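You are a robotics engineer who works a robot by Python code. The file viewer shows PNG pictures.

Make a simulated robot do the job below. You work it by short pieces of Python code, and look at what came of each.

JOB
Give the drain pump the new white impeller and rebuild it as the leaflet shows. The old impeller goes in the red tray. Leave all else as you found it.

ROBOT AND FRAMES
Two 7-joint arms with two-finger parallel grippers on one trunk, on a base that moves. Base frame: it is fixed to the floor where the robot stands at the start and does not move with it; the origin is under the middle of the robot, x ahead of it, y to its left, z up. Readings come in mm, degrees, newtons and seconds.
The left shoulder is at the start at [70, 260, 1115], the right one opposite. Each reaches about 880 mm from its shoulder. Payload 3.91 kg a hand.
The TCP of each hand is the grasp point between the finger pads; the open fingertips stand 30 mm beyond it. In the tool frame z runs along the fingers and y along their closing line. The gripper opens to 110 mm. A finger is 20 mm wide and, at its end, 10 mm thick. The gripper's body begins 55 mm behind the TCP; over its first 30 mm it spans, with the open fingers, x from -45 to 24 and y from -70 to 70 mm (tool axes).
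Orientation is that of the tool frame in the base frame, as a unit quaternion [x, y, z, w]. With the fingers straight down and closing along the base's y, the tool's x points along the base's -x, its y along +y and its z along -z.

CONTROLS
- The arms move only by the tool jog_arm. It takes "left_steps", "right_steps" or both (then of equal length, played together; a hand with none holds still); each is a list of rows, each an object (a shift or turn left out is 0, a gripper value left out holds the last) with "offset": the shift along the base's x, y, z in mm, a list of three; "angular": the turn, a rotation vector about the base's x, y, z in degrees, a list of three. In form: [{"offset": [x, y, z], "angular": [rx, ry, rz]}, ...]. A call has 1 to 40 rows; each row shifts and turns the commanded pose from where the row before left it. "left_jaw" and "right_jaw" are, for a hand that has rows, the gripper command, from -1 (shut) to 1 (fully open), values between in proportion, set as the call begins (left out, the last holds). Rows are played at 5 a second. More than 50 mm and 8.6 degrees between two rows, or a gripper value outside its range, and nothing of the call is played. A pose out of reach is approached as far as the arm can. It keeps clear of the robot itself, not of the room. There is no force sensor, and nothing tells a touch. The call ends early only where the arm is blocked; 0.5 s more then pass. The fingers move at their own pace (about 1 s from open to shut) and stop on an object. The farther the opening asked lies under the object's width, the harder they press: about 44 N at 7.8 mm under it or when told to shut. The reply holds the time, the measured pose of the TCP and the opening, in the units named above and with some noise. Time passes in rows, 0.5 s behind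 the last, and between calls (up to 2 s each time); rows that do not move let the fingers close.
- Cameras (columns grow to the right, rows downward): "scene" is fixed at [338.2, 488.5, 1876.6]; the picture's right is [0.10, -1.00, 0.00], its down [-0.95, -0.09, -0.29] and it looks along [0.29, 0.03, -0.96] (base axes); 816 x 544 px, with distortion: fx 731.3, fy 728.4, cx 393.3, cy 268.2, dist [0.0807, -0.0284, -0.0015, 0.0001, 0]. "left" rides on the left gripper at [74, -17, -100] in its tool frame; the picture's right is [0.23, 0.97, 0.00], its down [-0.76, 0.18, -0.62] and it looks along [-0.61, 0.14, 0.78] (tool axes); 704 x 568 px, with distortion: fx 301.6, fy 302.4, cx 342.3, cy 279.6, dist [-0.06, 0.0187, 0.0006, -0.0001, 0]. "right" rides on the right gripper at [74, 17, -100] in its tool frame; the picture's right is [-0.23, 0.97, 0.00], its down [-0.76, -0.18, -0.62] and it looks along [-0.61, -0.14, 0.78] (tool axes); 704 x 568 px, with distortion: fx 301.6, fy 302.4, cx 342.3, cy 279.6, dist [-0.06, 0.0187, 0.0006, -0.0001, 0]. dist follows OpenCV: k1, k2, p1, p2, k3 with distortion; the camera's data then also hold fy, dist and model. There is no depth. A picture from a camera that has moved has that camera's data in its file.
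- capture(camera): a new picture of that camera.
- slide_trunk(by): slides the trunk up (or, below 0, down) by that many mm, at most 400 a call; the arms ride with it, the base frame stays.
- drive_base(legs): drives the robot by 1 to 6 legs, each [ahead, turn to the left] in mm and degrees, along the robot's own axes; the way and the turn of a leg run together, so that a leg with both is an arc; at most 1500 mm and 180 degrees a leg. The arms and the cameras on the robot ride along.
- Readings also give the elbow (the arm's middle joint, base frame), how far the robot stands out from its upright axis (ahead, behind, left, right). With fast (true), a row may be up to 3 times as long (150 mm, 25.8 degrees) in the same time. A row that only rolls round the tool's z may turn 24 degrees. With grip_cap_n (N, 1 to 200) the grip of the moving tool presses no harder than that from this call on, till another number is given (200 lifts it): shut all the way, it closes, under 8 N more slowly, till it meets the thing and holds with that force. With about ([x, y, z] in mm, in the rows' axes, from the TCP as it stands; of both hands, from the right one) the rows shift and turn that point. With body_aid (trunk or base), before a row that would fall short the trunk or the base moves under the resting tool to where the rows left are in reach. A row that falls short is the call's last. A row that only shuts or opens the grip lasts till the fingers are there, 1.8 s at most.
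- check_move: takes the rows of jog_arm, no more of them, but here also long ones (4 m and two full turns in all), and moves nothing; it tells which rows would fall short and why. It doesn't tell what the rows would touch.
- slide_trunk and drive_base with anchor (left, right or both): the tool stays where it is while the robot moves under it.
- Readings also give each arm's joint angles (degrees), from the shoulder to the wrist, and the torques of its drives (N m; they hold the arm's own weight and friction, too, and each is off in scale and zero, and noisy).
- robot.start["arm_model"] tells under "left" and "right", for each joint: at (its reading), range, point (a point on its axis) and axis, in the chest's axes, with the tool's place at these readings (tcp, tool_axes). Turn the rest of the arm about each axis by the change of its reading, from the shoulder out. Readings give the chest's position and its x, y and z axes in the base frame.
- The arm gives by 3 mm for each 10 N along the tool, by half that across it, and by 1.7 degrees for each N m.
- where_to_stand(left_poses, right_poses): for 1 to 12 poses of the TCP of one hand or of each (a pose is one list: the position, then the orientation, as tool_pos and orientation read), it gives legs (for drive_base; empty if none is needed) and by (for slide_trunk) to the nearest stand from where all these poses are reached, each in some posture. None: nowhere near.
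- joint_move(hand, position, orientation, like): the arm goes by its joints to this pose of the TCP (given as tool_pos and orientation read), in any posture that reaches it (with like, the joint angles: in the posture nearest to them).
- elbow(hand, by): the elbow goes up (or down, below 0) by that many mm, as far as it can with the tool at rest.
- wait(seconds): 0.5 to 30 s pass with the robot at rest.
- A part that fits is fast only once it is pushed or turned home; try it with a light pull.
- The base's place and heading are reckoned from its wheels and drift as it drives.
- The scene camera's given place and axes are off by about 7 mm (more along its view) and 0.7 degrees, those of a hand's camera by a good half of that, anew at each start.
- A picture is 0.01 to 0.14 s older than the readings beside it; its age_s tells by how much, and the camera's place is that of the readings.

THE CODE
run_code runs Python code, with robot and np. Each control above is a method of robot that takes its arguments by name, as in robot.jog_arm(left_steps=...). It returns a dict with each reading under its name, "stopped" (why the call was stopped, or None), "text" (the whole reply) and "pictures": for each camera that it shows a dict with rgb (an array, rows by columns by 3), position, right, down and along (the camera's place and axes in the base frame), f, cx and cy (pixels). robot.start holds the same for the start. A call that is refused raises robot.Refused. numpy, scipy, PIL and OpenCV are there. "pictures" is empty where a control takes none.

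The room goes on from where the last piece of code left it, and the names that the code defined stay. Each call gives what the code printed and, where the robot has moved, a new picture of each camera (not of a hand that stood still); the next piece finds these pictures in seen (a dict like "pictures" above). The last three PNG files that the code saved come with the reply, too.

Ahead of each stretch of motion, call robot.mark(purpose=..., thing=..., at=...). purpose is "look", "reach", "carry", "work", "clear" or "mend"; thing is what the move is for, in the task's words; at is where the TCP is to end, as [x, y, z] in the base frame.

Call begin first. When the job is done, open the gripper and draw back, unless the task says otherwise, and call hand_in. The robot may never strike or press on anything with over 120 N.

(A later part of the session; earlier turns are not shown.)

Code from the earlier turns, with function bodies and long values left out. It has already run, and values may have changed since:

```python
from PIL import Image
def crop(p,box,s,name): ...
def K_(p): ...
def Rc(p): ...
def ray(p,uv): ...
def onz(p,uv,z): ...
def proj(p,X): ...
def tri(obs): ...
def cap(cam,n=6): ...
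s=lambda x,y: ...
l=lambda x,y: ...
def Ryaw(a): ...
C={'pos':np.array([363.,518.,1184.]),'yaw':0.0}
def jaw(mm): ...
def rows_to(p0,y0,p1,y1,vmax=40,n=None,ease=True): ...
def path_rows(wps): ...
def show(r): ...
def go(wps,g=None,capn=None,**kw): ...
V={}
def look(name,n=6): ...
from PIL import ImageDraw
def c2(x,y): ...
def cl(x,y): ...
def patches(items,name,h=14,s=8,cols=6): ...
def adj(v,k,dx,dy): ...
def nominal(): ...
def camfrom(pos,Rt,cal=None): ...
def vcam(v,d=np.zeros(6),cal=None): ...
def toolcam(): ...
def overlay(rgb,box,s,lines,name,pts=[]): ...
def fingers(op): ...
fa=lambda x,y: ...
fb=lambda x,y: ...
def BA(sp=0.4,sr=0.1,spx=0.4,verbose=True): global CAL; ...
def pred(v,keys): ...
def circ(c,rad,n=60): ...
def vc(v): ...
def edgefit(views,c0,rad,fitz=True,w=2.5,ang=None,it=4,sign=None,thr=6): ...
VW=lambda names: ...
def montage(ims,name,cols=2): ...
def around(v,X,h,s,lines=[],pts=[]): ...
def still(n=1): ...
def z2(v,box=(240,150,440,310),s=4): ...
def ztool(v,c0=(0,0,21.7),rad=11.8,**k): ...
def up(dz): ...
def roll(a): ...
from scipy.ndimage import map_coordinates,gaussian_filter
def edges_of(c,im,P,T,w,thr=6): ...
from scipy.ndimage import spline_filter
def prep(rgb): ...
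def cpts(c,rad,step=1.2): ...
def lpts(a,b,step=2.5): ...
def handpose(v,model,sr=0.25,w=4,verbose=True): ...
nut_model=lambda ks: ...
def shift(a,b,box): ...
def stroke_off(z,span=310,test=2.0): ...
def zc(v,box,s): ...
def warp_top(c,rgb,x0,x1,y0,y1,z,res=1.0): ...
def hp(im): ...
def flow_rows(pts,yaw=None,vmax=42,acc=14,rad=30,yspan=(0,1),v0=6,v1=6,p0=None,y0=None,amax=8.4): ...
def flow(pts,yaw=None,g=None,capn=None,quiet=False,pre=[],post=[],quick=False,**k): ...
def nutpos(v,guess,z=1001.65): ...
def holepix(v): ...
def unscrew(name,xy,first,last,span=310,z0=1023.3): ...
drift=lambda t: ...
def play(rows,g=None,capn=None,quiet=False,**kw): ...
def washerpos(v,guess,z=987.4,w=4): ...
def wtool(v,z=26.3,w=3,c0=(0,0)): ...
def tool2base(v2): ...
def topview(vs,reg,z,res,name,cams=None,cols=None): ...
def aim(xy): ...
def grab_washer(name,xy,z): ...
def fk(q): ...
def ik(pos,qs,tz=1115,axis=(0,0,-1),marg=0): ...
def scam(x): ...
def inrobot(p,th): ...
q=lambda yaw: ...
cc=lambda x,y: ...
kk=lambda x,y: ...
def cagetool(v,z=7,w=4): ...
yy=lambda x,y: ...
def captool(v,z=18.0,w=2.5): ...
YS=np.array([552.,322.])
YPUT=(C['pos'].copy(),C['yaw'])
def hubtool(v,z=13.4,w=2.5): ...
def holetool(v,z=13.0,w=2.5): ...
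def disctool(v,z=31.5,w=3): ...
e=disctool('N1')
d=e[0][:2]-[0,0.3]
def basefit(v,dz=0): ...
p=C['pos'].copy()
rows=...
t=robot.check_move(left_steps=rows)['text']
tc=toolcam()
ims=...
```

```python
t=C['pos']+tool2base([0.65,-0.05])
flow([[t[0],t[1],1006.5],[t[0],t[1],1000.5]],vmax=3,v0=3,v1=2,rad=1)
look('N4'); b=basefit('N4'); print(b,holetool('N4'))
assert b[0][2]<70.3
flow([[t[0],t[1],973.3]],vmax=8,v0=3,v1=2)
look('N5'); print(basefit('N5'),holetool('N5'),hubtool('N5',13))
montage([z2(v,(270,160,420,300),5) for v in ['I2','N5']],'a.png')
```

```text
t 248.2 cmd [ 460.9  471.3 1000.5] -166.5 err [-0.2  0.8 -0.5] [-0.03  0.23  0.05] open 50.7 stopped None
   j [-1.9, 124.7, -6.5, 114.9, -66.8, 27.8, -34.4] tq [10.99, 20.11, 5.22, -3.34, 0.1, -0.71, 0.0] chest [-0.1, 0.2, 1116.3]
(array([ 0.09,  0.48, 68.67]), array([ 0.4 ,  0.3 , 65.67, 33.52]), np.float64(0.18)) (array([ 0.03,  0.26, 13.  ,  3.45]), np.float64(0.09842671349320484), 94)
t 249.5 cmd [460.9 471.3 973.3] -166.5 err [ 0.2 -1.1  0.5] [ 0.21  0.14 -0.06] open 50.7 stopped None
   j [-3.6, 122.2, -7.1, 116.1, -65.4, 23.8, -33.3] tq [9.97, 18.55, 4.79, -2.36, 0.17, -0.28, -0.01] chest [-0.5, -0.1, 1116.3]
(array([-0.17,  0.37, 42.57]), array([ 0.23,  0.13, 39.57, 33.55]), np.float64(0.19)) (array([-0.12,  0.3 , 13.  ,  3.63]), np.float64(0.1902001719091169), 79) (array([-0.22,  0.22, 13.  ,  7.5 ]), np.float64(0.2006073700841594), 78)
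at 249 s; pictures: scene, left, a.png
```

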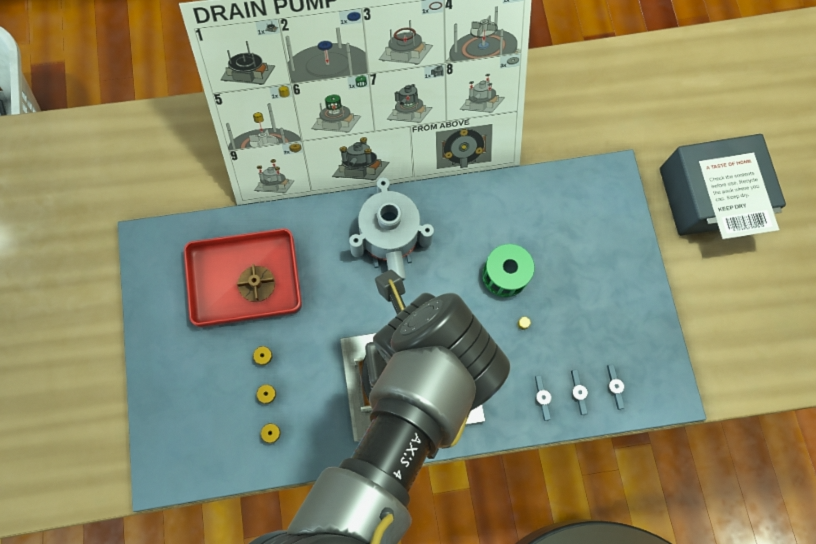

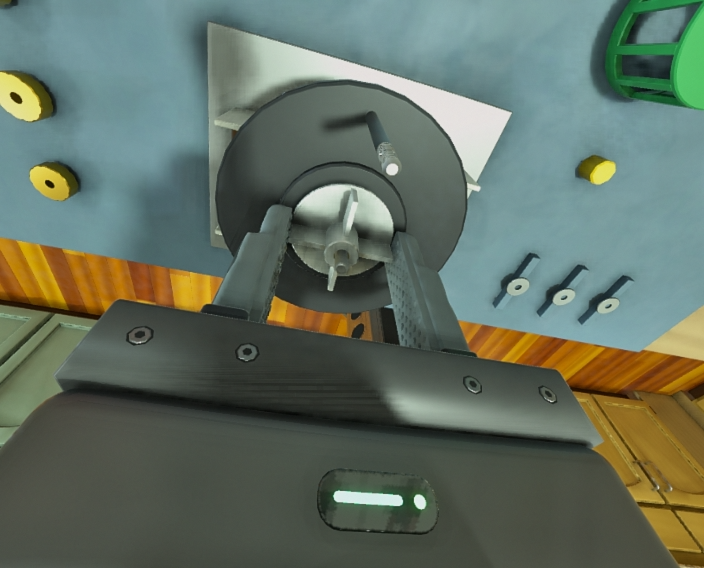

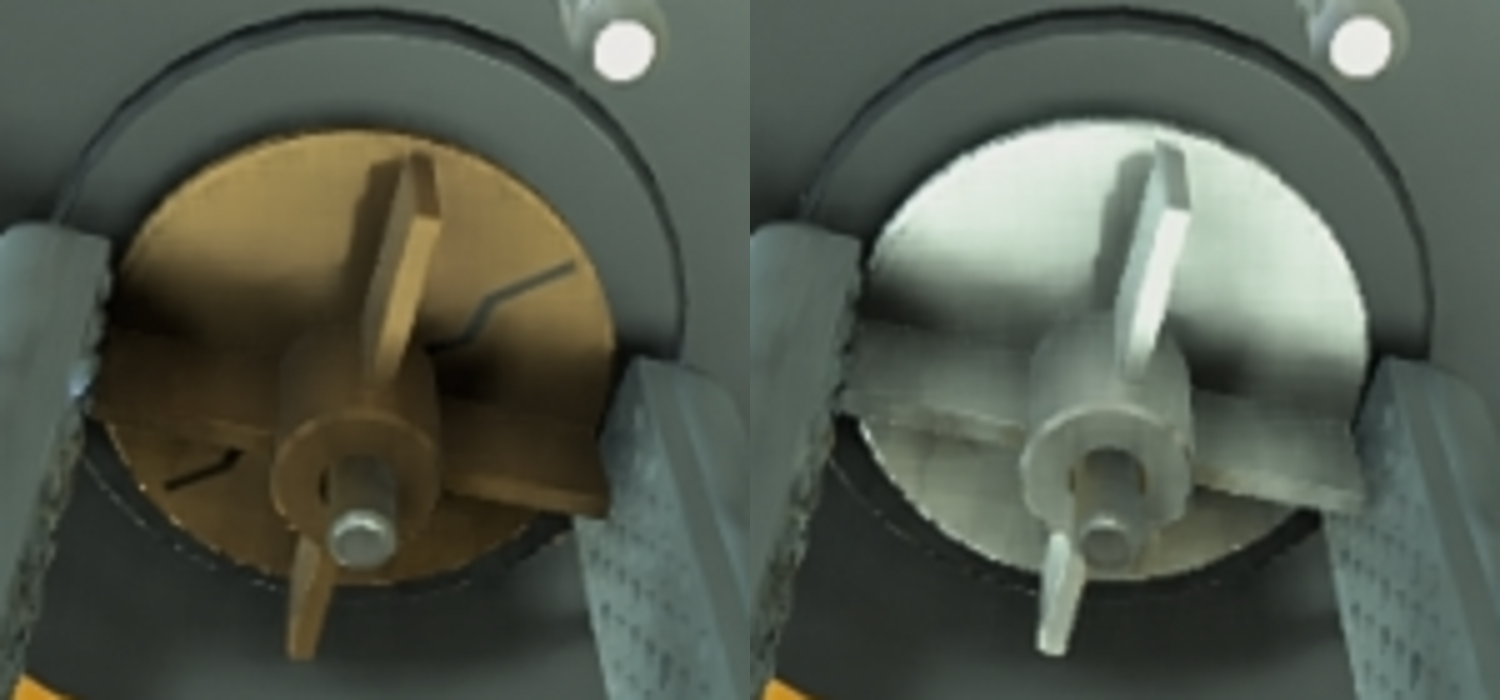

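```python
robot.mark(purpose='clear',thing='new white impeller',at=[460.9,471.3,1040])
play(still(1),g=64)
look('N6'); print(basefit('N6'),hubtool('N6',13))
p=C['pos'].copy()
robot.mark(purpose='reach',thing='yellow cap',at=YPUT[0].tolist())
flow([[p[0],p[1],1010]],vmax=25,v1=22,quiet=True)
flow([[p[0],p[1],1058],[*YS,1058],[*YS,915]],YPUT[1],g=30,rad=[20,70],v0=15,yspan=(0.15,0.8))
look('Z0')
e=edgefit([(vcam('Z0'),V['Z0']['rgb'])],[*YS,880.3],7.6,fitz=False,w=4); print(e)
montage([z2('N6',(270,160,420,300),5),z2('Z0',(270,160,420,300),5)],'a.png')
```

```text
t 250.2 cmd [460.9 471.3 973.3] -166.5 err [-0.2  0.2  1.4] [ 0.21  0.14 -0.06] open 63.8 stopped None
   j [-3.6, 122.2, -7.1, 116.0, -65.4, 23.8, -33.3] tq [11.1, 19.76, 5.07, -2.54, 0.02, -0.21, -0.01] chest [-0.2, 0.1, 1116.3]
(array([-0.61,  0.63, 42.02]), array([-0.2 ,  0.39, 39.02, 33.52]), np.float64(0.23)) (array([-0.59,  0.22, 13.  ,  7.79]), np.float64(0.24994461167960386), 82)
t 253.6 cmd [552. 322. 915.] -119.5 err [ 1.1 -1.1 -1.1] [-0.17  0.3  -0.09] open 29.5 stopped None
   j [-42.5, 133.4, 24.8, 111.0, -54.6, 19.8, 35.8] tq [22.8, 9.93, 4.89, -1.93, -0.01, -0.23, -0.02] chest [0.5, 1.0, 1114.3]
(array([551.41, 322.99, 880.3 ,   7.71]), np.float64(0.26493042431008385), 88)
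at 254 s; pictures: scene, left, a.png
```

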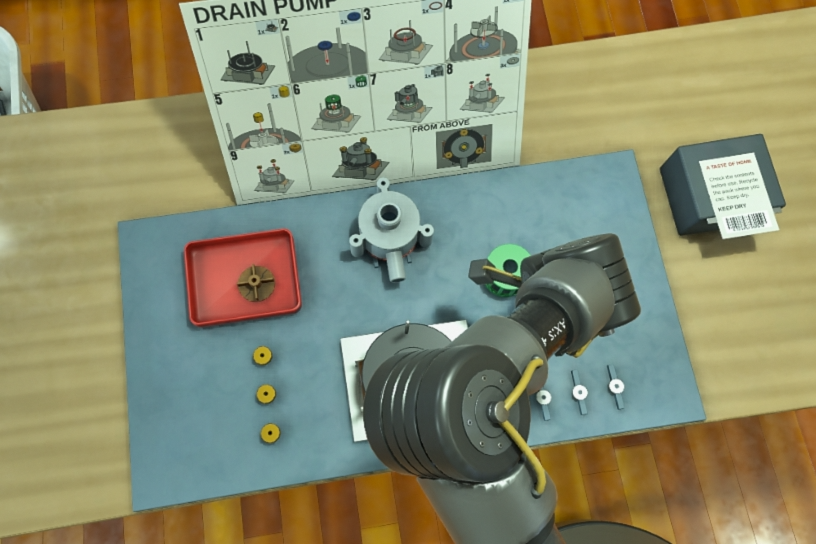

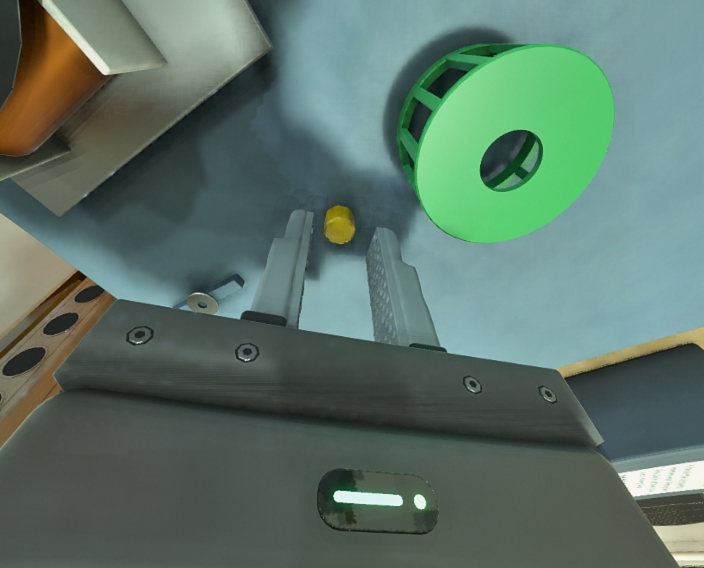

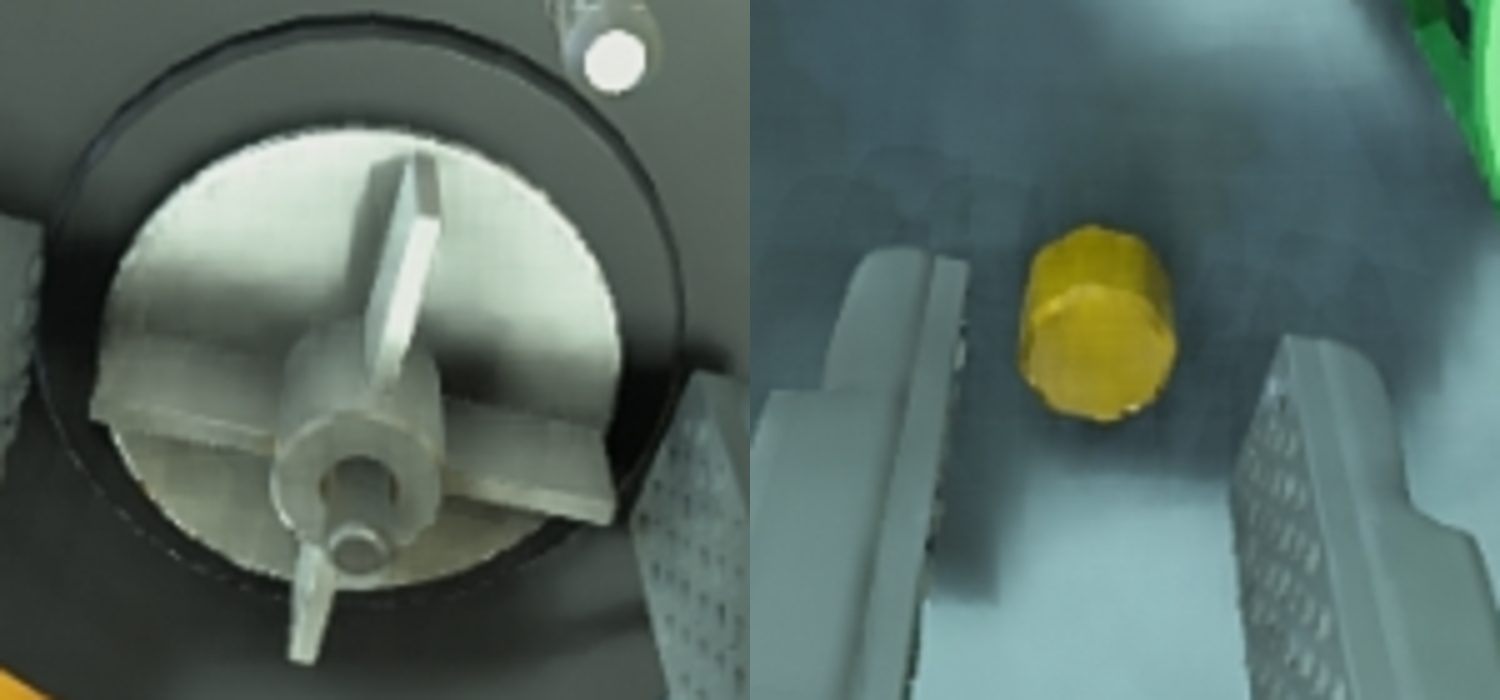

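```python
for v in ['Y1','Y2','Y4','Y5','Y6']: print(v,basefit(v)[0],captool(v)[0])
flow([[*aim([551.5,322.8]),898.8]],vmax=8,v1=3)
look('Z1'); e=captool('Z1',18.5); print(e)
d=e[0][:2]-[0,0.3]; assert np.abs(d).max()<2.5
if np.abs(d).max()>0.7: play([{'offset':tool2base(d).tolist()}],quiet=True)
play(still(1),g=0,capn=200)
look('Z2'); print(captool('Z2'))
for v in ['Y7','Y9','Z2']:
    cv=[(vcam(v),V[v]['rgb'])]; print(v,'cage top below TCP',V[v]['cmd'][0][2]-edgefit(cv,[621,349,911],32,fitz='r',w=5)[0][2],captool(v)[0])
robot.mark(purpose='carry',thing='yellow cap',at=[460.5,471,994])
p=C['pos'].copy()
flow([[p[0],p[1],1060],[460.6,471.0,1060],[460.6,471.0,1008]],rad=[70,28],v1=3)
look('Z3',8); print(basefit('Z3'),captool('Z3'))
montage([z2(v,(290,180,400,290),7) for v in ['Y6','Z3']],'a.png')
```

```text
Y1 [-0.02  0.32 62.86] [ 0.25 -0.21 18.    7.71]
Y2 [-0.32  0.52 62.33] [-0.14  0.43 18.    7.51]
Y4 [ 0.07  0.6  63.8 ] [-0.23  0.33 18.    7.61]
Y5 [-0.23  0.88 66.69] [-0.23  0.26 18.    7.58]
Y6 [  0.05   1.1  108.51] [-0.3   0.44 18.    7.54]
t 254.6 cmd [551.2 322.9 898.8] -119.5 err [ 0.6 -0.7  0.6] [-0.17  0.3  -0.09] open 29.5 stopped None
   j [-44.4, 132.9, 24.5, 111.1, -53.3, 18.0, 35.8] tq [21.61, 9.36, 4.67, -2.39, 0.11, -0.14, -0.11] chest [0.4, 0.9, 1114.3]
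(array([ 0.23,  0.78, 18.5 ,  7.67]), np.float64(0.22598066990425847), 87)
t 255.4 cmd [551.2 322.9 898.8] -119.5 err [ 0.9 -0.7  0.3] [ 0.18  0.37 -0.09] open 15.0 stopped None
   j [-44.6, 133.3, 24.5, 111.1, -53.5, 17.8, 36.0] tq [22.03, 9.71, 4.74, -2.33, -0.05, -0.18, -0.05] chest [0.3, 1.0, 1114.3]
(array([ 0.11,  0.02, 18.  ,  7.65]), np.float64(0.29806486219230793), 80)
Y7 cage top below TCP -12.78381071363333 [-0.22  0.25 18.    7.64]
Y9 cage top below TCP -12.22384185088913 [ 0.04 -0.27 18.    7.63]
Z2 cage top below TCP -13.18933043835625 [ 0.11  0.02 18.    7.65]
t 258.1 cmd [ 460.6  471.  1008. ] -119.5 err [ 0.5 -0.6  0.5] [ 0.24  0.27 -0.09] open 15.0 stopped None
   j [-1.6, 126.5, -7.0, 114.6, -65.9, 29.3, 12.4] tq [11.83, 18.79, 4.81, -2.76, -0.14, -0.19, -0.03] chest [0.3, 1.4, 1113.9]
(array([-0.54,  0.67, 76.57]), array([-1.69,  0.63, 73.57, 34.26]), np.float64(0.19)) (array([ 0.08,  0.15, 18.  ,  7.6 ]), np.float64(0.3439606274010022), 66)
at 258 s; pictures: scene, left, a.png
```

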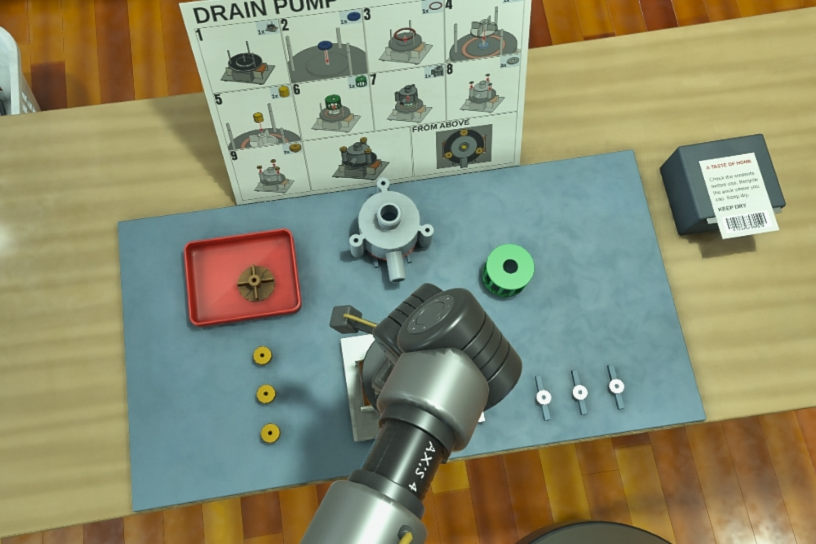

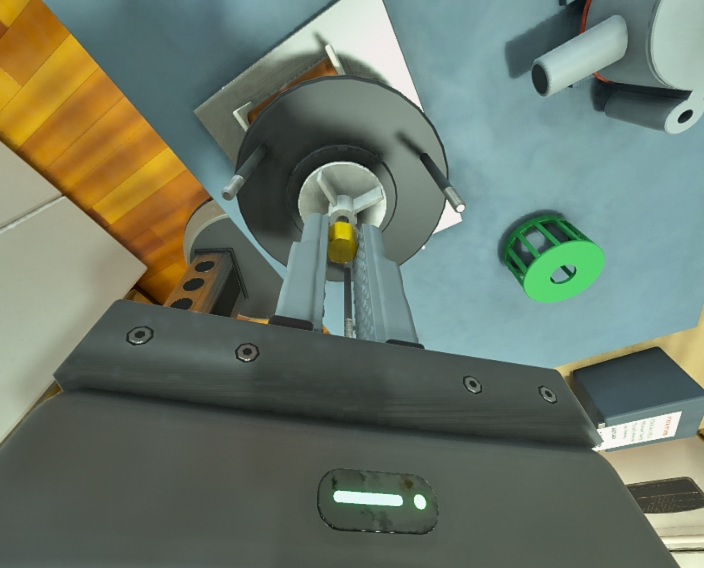

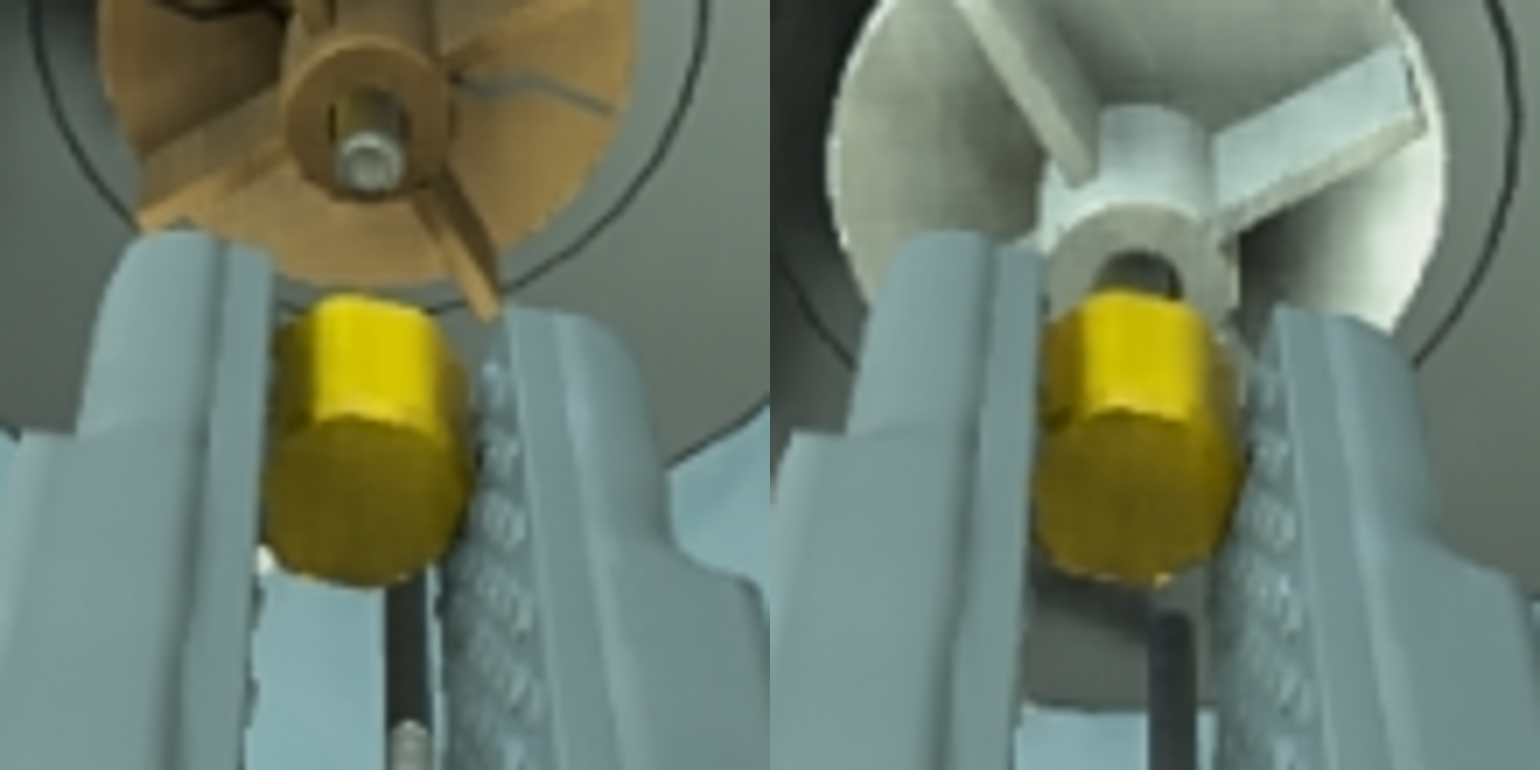

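```python
t=C['pos']+tool2base([-0.75,0.05])
flow([[t[0],t[1],1004],[t[0],t[1],997.5]],vmax=3,v0=3,v1=2,rad=1)
look('Z4'); b=basefit('Z4'); print(b[0],captool('Z4')[0])
if b[0][2]<67.3:
    robot.mark(purpose='work',thing='yellow cap',at=[t[0],t[1],994])
    flow([[t[0],t[1],990.0]],vmax=2.5,v0=2,v1=2)
    look('Z5'); print(basefit('Z5')[0],captool('Z5')[0])
    montage([z2(v,(290,180,400,290),7) for v in ['Y4','Z5']],'a.png')
```

```text
t 259.3 cmd [460.3 470.3 997.5] -119.5 err [ 1.  -0.1  0.4] [0.24 0.27 0.01] open 15.0 stopped None
   j [-2.2, 125.4, -7.2, 115.3, -65.4, 27.7, 13.1] tq [11.4, 18.76, 4.98, -2.27, 0.1, 0.05, -0.03] chest [0.4, 1.1, 1113.9]
[ 0.13  0.55 65.46] [ 0.12  0.16 18.    7.57]
t 260.3 cmd [460.3 470.3 990. ] -119.5 err [1.4 0.1 5.7] [0.45 0.13 0.01] open 15.0 stopped None
   j [-2.4, 125.0, -7.3, 115.6, -65.2, 26.7, 13.4] tq [8.0, 15.8, 4.14, -1.1, 0.26, 0.37, 0.06] chest [0.5, -0.1, 1115.1]
[-0.15  0.36 62.02] [ 0.14  0.1  18.    7.58]
at 260 s; pictures: scene, left, a.png
```

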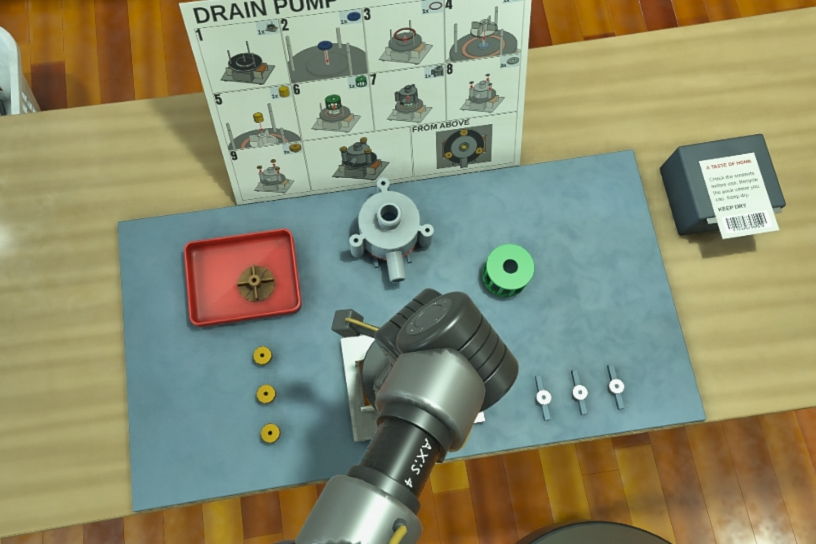

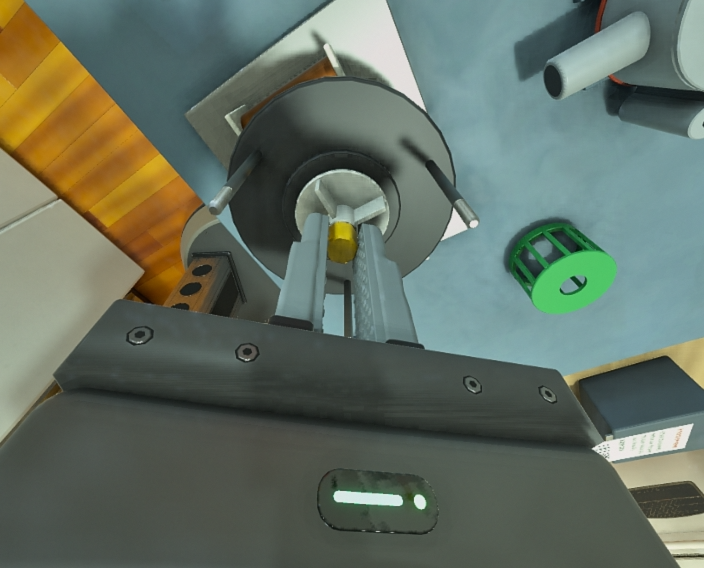

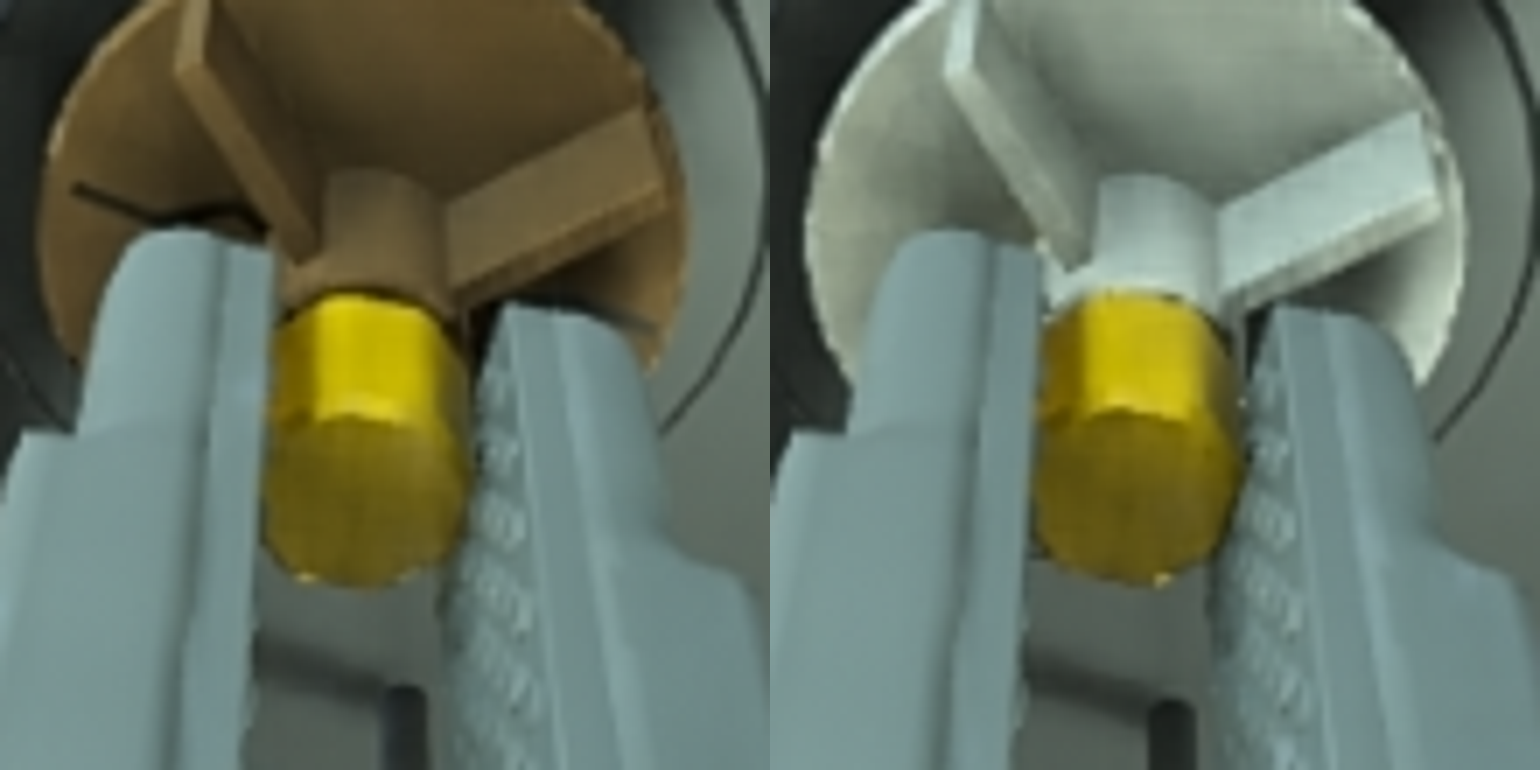

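```python
play(up(3.3)+up(3.2))
look('Z6'); print(basefit('Z6')[0],captool('Z6')[0])
montage([z2(v,(290,180,400,290),7) for v in ['Z5','Z6']],'a.png')
```

```text
t 261.1 cmd [460.3 470.3 996.5] -119.5 err [0.9 0.4 0.5] [0.08 0.31 0.01] open 15.0 stopped None
   j [-2.3, 125.3, -7.2, 115.3, -65.4, 27.6, 13.0] tq [10.44, 19.38, 4.95, -2.74, 0.01, -0.11, -0.01] chest [0.7, 0.0, 1114.8]
[ 0.05  0.67 64.89] [ 0.13  0.17 18.    7.57]
at 261 s; pictures: scene, left, a.png
```

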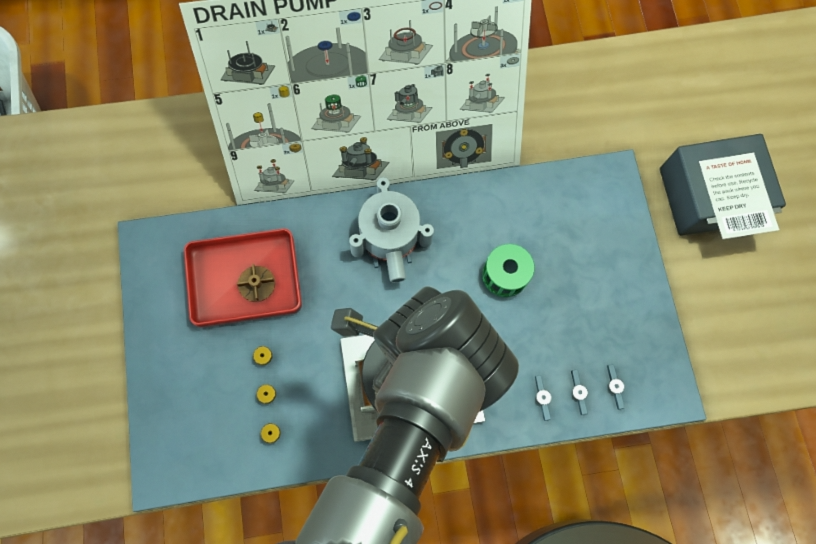

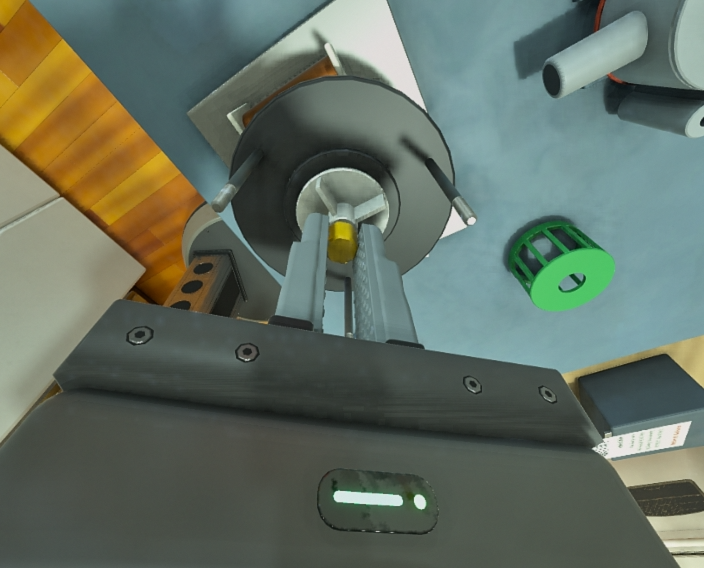

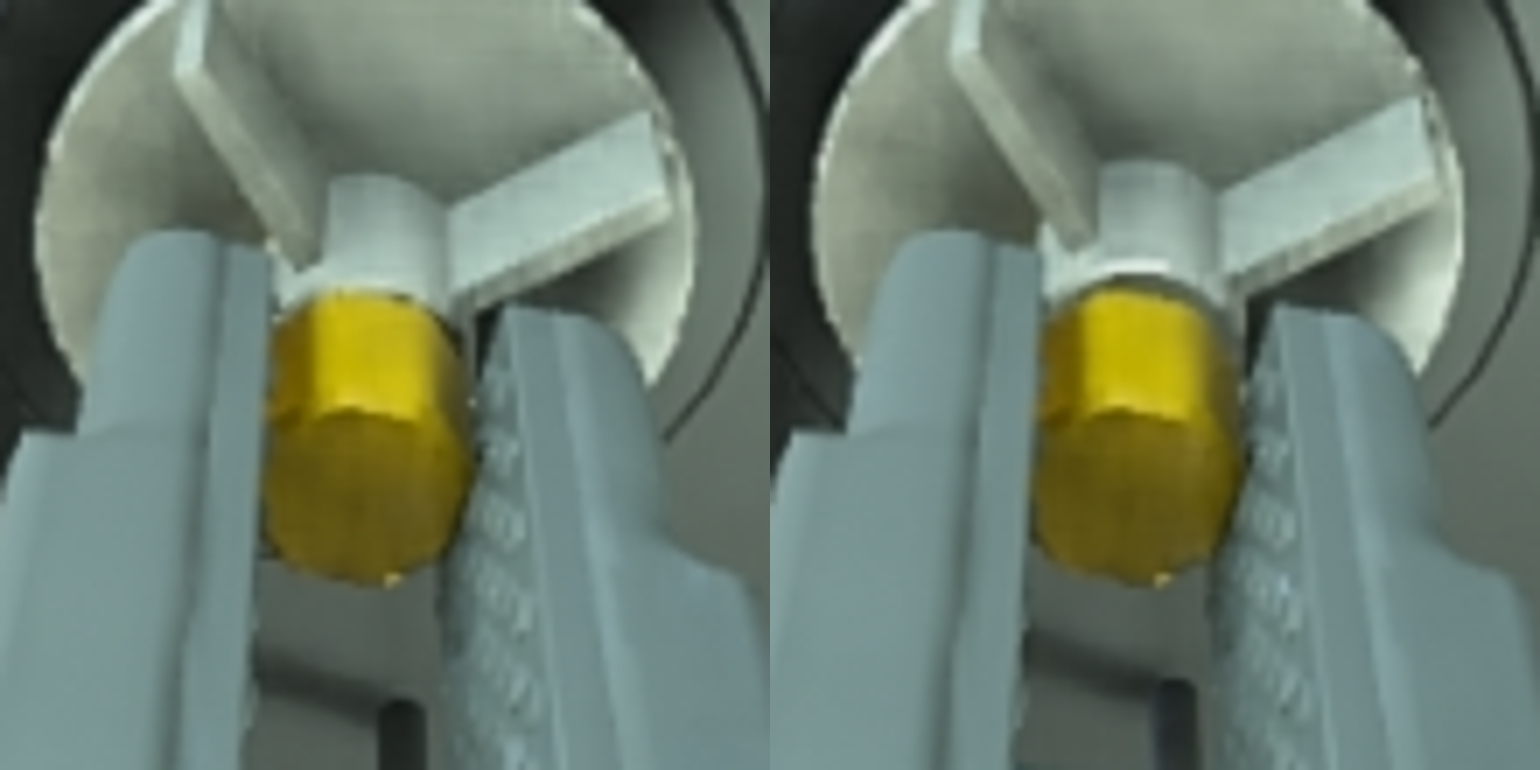

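```python
play(up(-3.3)+up(-3.2)+roll(-47))
look('Z7'); print(basefit('Z7')[0],captool('Z7')[0])
play(up(3.3)+up(3.2))
look('Z8'); print(basefit('Z8')[0],captool('Z8')[0])
montage([z2(v,(290,180,400,290),5) for v in ['Y2','Z7','Z8']],'a.png',3)
```

```text
t 262.4 cmd [460.3 470.3 990. ] -166.5 err [-0.3 -0.3  3.9] [0.33 0.15 0.39] open 15.0 stopped None
   j [-3.0, 127.4, -9.8, 115.6, -61.4, 27.7, -32.9] tq [9.12, 16.57, 3.65, -1.75, 0.35, -0.09, -0.08] chest [0.3, -0.4, 1114.9]
[-0.01  0.38 62.11] [ 0.17  0.23 18.    7.54]
t 263.0 cmd [460.3 470.3 996.5] -166.5 err [ 1.4  0.6 -1.4] [0.19 0.37 0.28] open 15.0 stopped None
   j [-2.8, 127.6, -9.8, 115.6, -61.5, 28.1, -33.0] tq [13.41, 21.22, 5.56, -3.99, -0.4, -0.3, -0.09] chest [0.1, 0.7, 1113.5]
[-0.38  0.48 62.98] [ 0.16  0.23 18.    7.56]
at 263 s; pictures: scene, left, a.png
```

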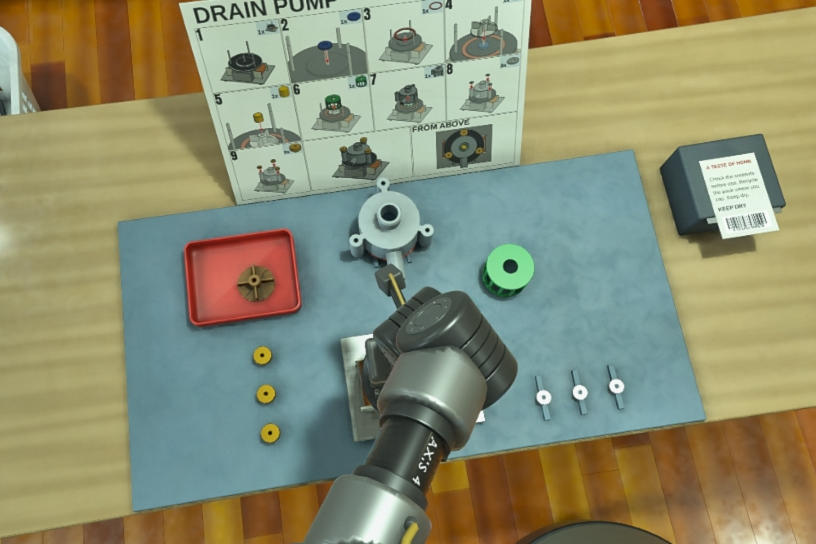

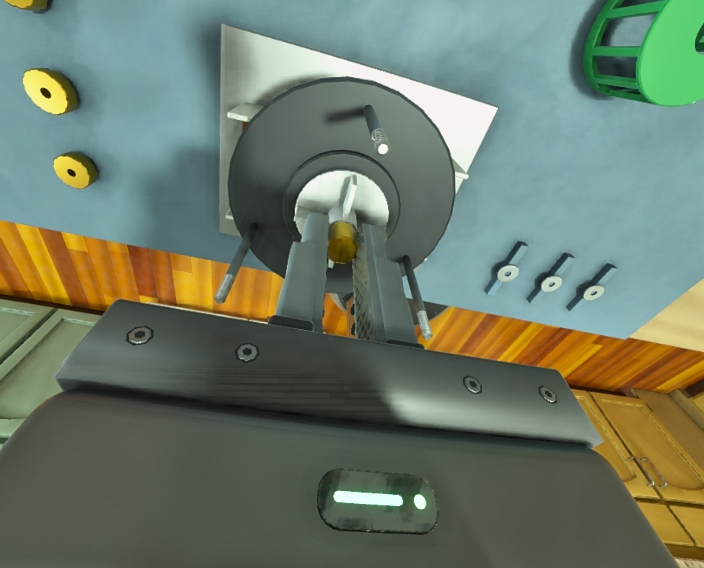

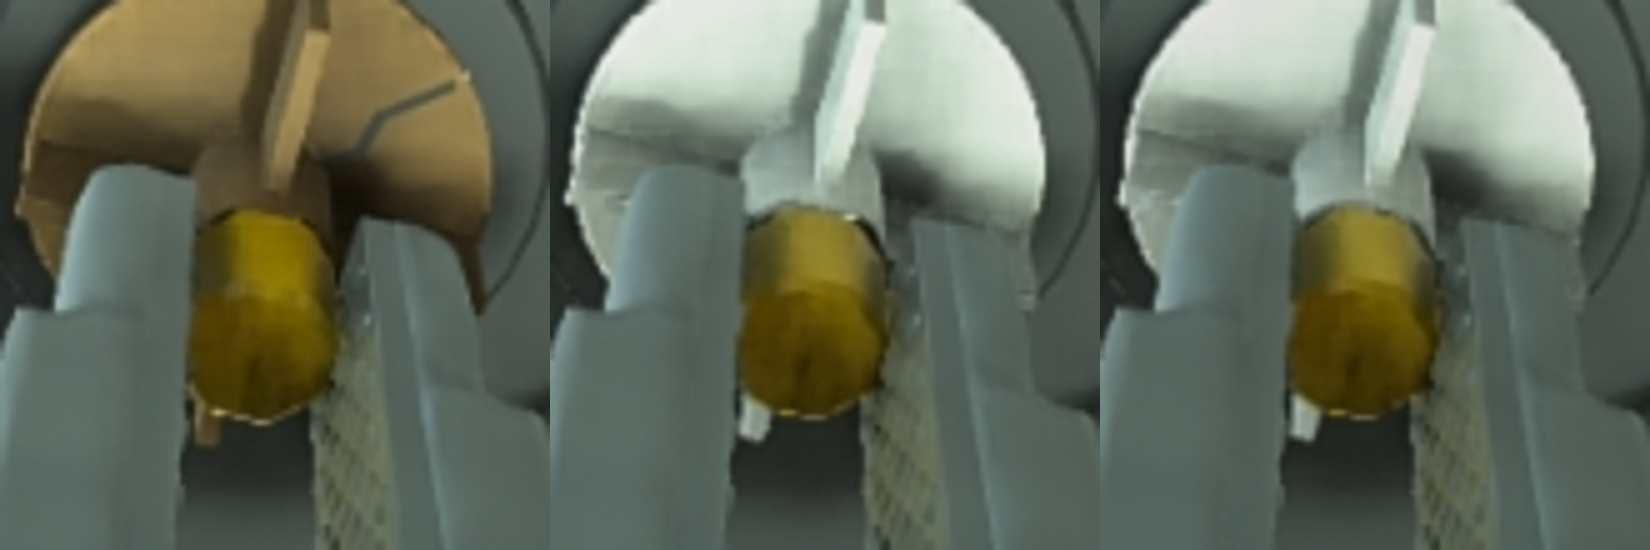

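```python
play(up(-3.5)+roll(-12),g=0,capn=25)
look('Z9',10); print(basefit('Z9')[0],captool('Z9')[0])
def lobes(v):
    tc=toolcam(); im=prep(V[v]['rgb']); c=captool(v)[0]; A=np.radians(np.arange(-180,180,3.)); 
    rr=np.arange(6.2,9.0,0.05); P=np.stack([c[0]+rr[None]*np.cos(A)[:,None],c[1]+rr[None]*np.sin(A)[:,None],np.full((len(A),len(rr)),18.5)],-1)
    uv=proj(tc,P.reshape(-1,3)); g=np.stack([map_coordinates(im[ch],[uv[:,1],uv[:,0]],order=3,prefilter=False) for ch in range(3)],-1).reshape(len(A),len(rr),3)
    return Image.fromarray(np.clip(g.transpose(1,0,2)*1.5,0,255).astype(np.uint8)).resize((1440,200),Image.BICUBIC)
montage([lobes(v) for v in ['Y2','Y5','Z5','Z7','Z8','Z9']],'b.png',1)
montage([z2(v,(315,210,370,275),9) for v in ['Z5','Z8','Z9']],'a.png',3)
```

```text
t 264.0 cmd [460.3 470.3 993. ] -178.5 err [1.1 0.5 2.1] [ 0.23 -0.23  0.1 ] open 15.0 stopped None
   j [-2.6, 128.0, -10.6, 115.9, -60.3, 27.7, -44.7] tq [9.45, 16.87, 5.04, -1.96, 0.34, 0.52, -0.04] chest [-0.2, 0.4, 1113.2]
[-0.64  0.4  62.97] [-0.05 -0.18 18.    7.85]
at 264 s; pictures: scene, left, b.png, a.png
```

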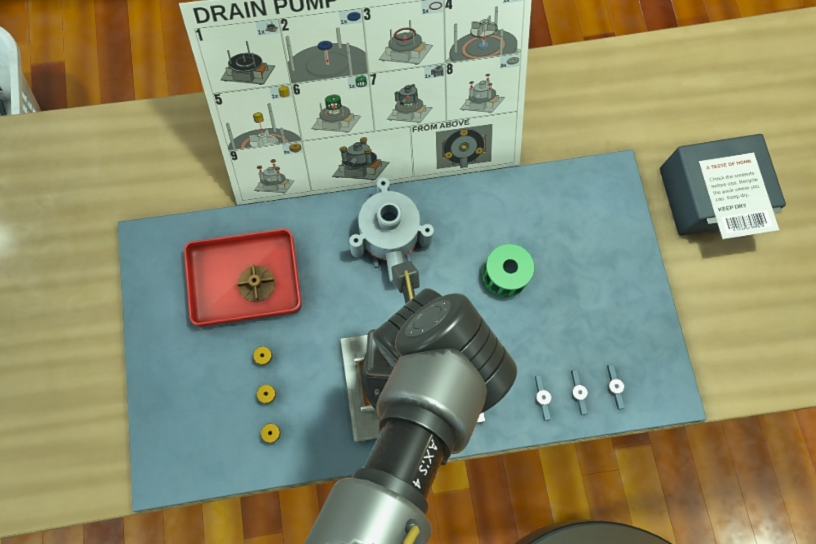

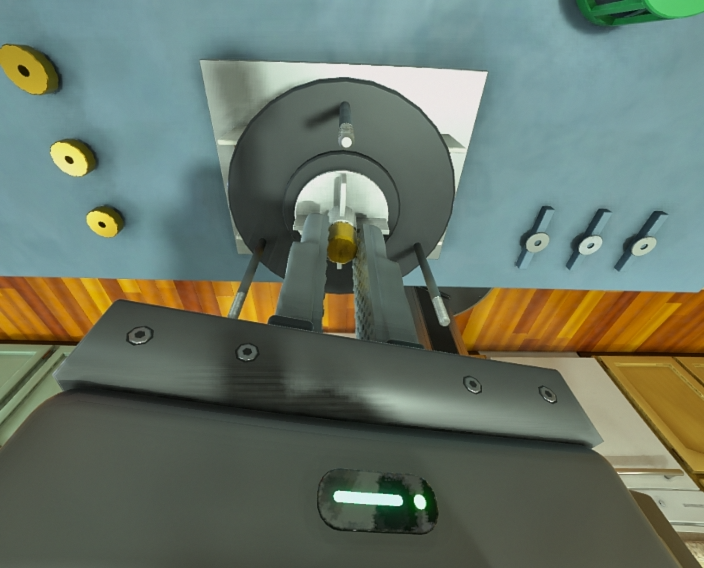

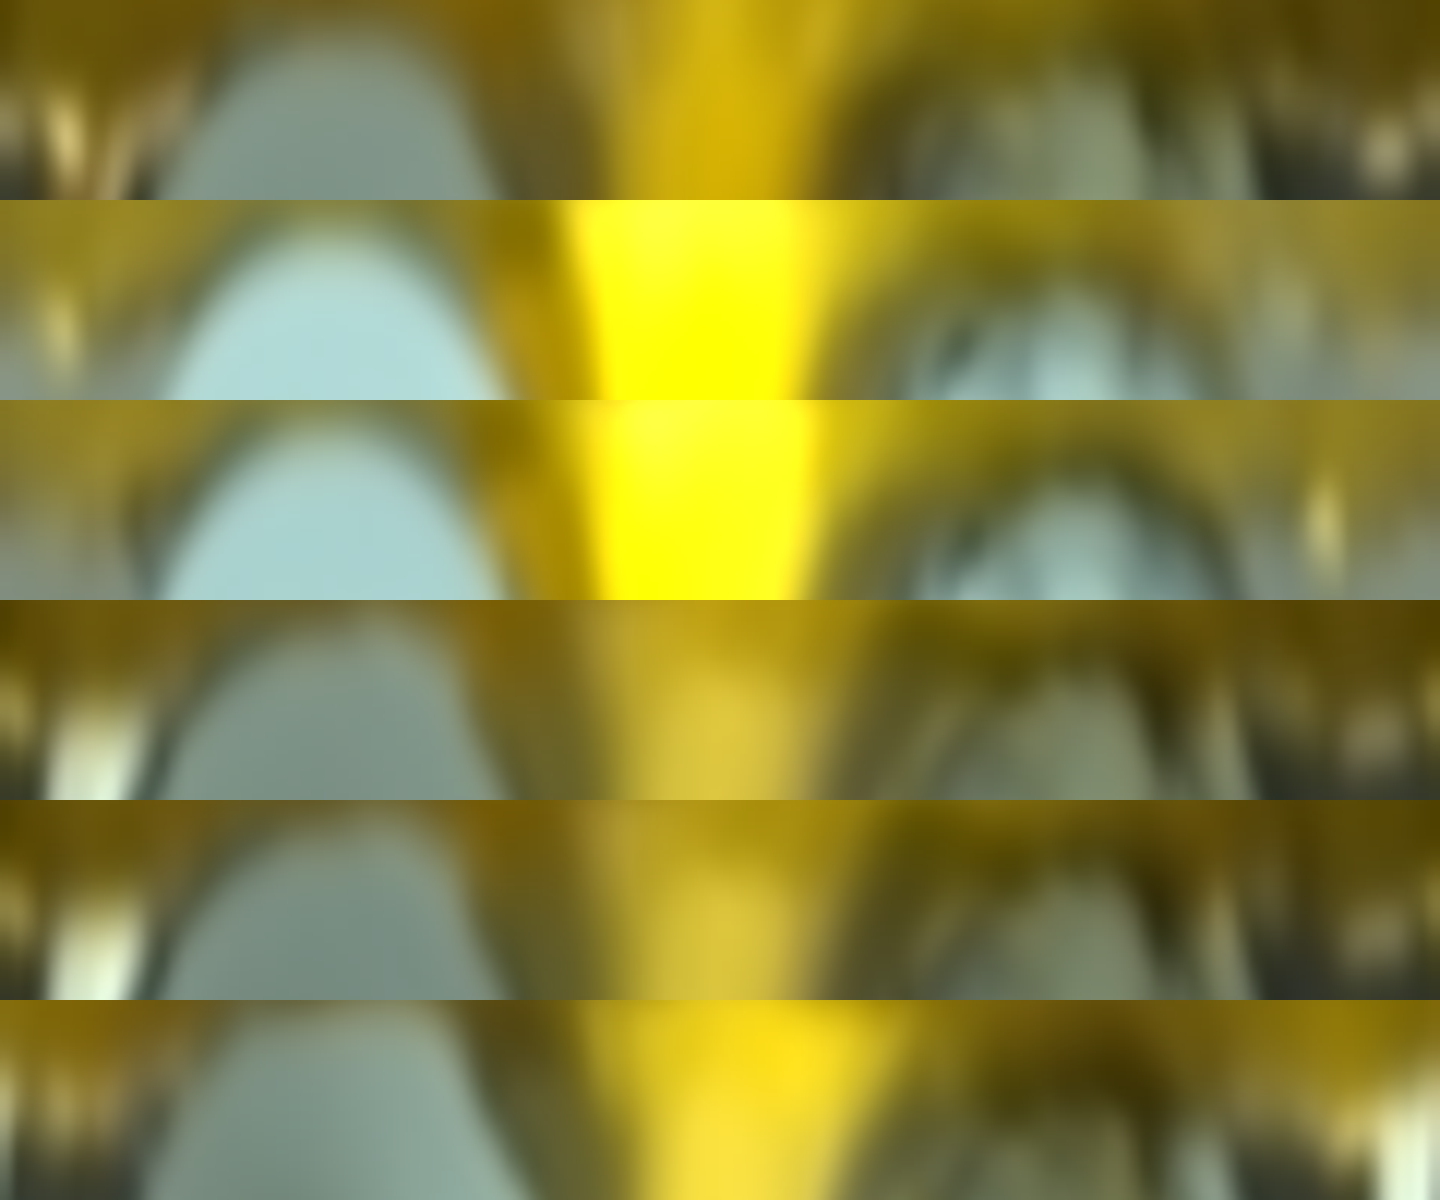

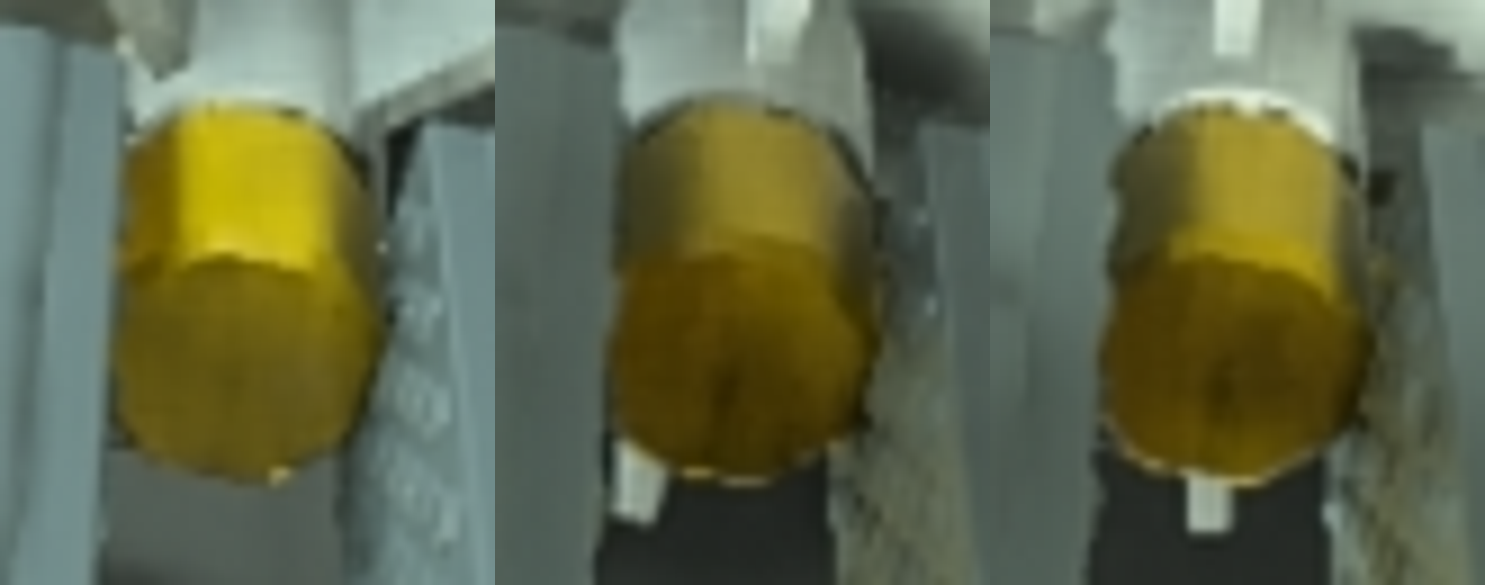

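```python
def profile(v,c,z,a0,a1,r0,r1):
    tc=toolcam(); rgb=V[v]['rgb'].astype(float); A=np.radians(np.arange(a0,a1,2.)); rr=np.arange(r0,r1,0.02)
    y=spline_filter(gaussian_filter((rgb[...,0]-rgb[...,2])/(rgb.sum(2)+30),0.4),3)
    P=np.stack([c[0]+rr[None]*np.cos(A)[:,None],c[1]+rr[None]*np.sin(A)[:,None],np.full((len(A),len(rr)),z)],-1)
    uv=proj(tc,P.reshape(-1,3)); g=map_coordinates(y,[uv[:,1],uv[:,0]],order=3,prefilter=False).reshape(len(A),len(rr))
    return np.degrees(A),rr[np.argmin(np.gradient(g,axis=1),1)]
vs=['Y2','Y4','Y5','Y6','Z3','Z5','Z6','Z7','Z8','Z9']
im=Image.new('RGB',(1200,1000),'white'); d=ImageDraw.Draw(im)
for i,v in enumerate(vs):
    for j,(z,a0,a1) in enumerate([(18.5,130,232),(30.6,-50,52)]):
        a,r_=profile(v,[0,0.3],z,a0,a1,6.3,9.3); r_=r_-np.polyval(np.polyfit(a,r_,2),a)
        d.line([(20+j*600+(x-a0)*5.5,50+i*100-y*100) for x,y in zip(a,r_)],fill='black')
    d.text((2,i*100+5),v,fill='red')
im.save('b.png')
montage([z2(v,(322,214,364,270),8) for v in ['Y2','Y5','Z5','Z6','Z7','Z8','Z9']],'a.png',4)
```

```text
at 264 s; pictures: b.png, a.png
```

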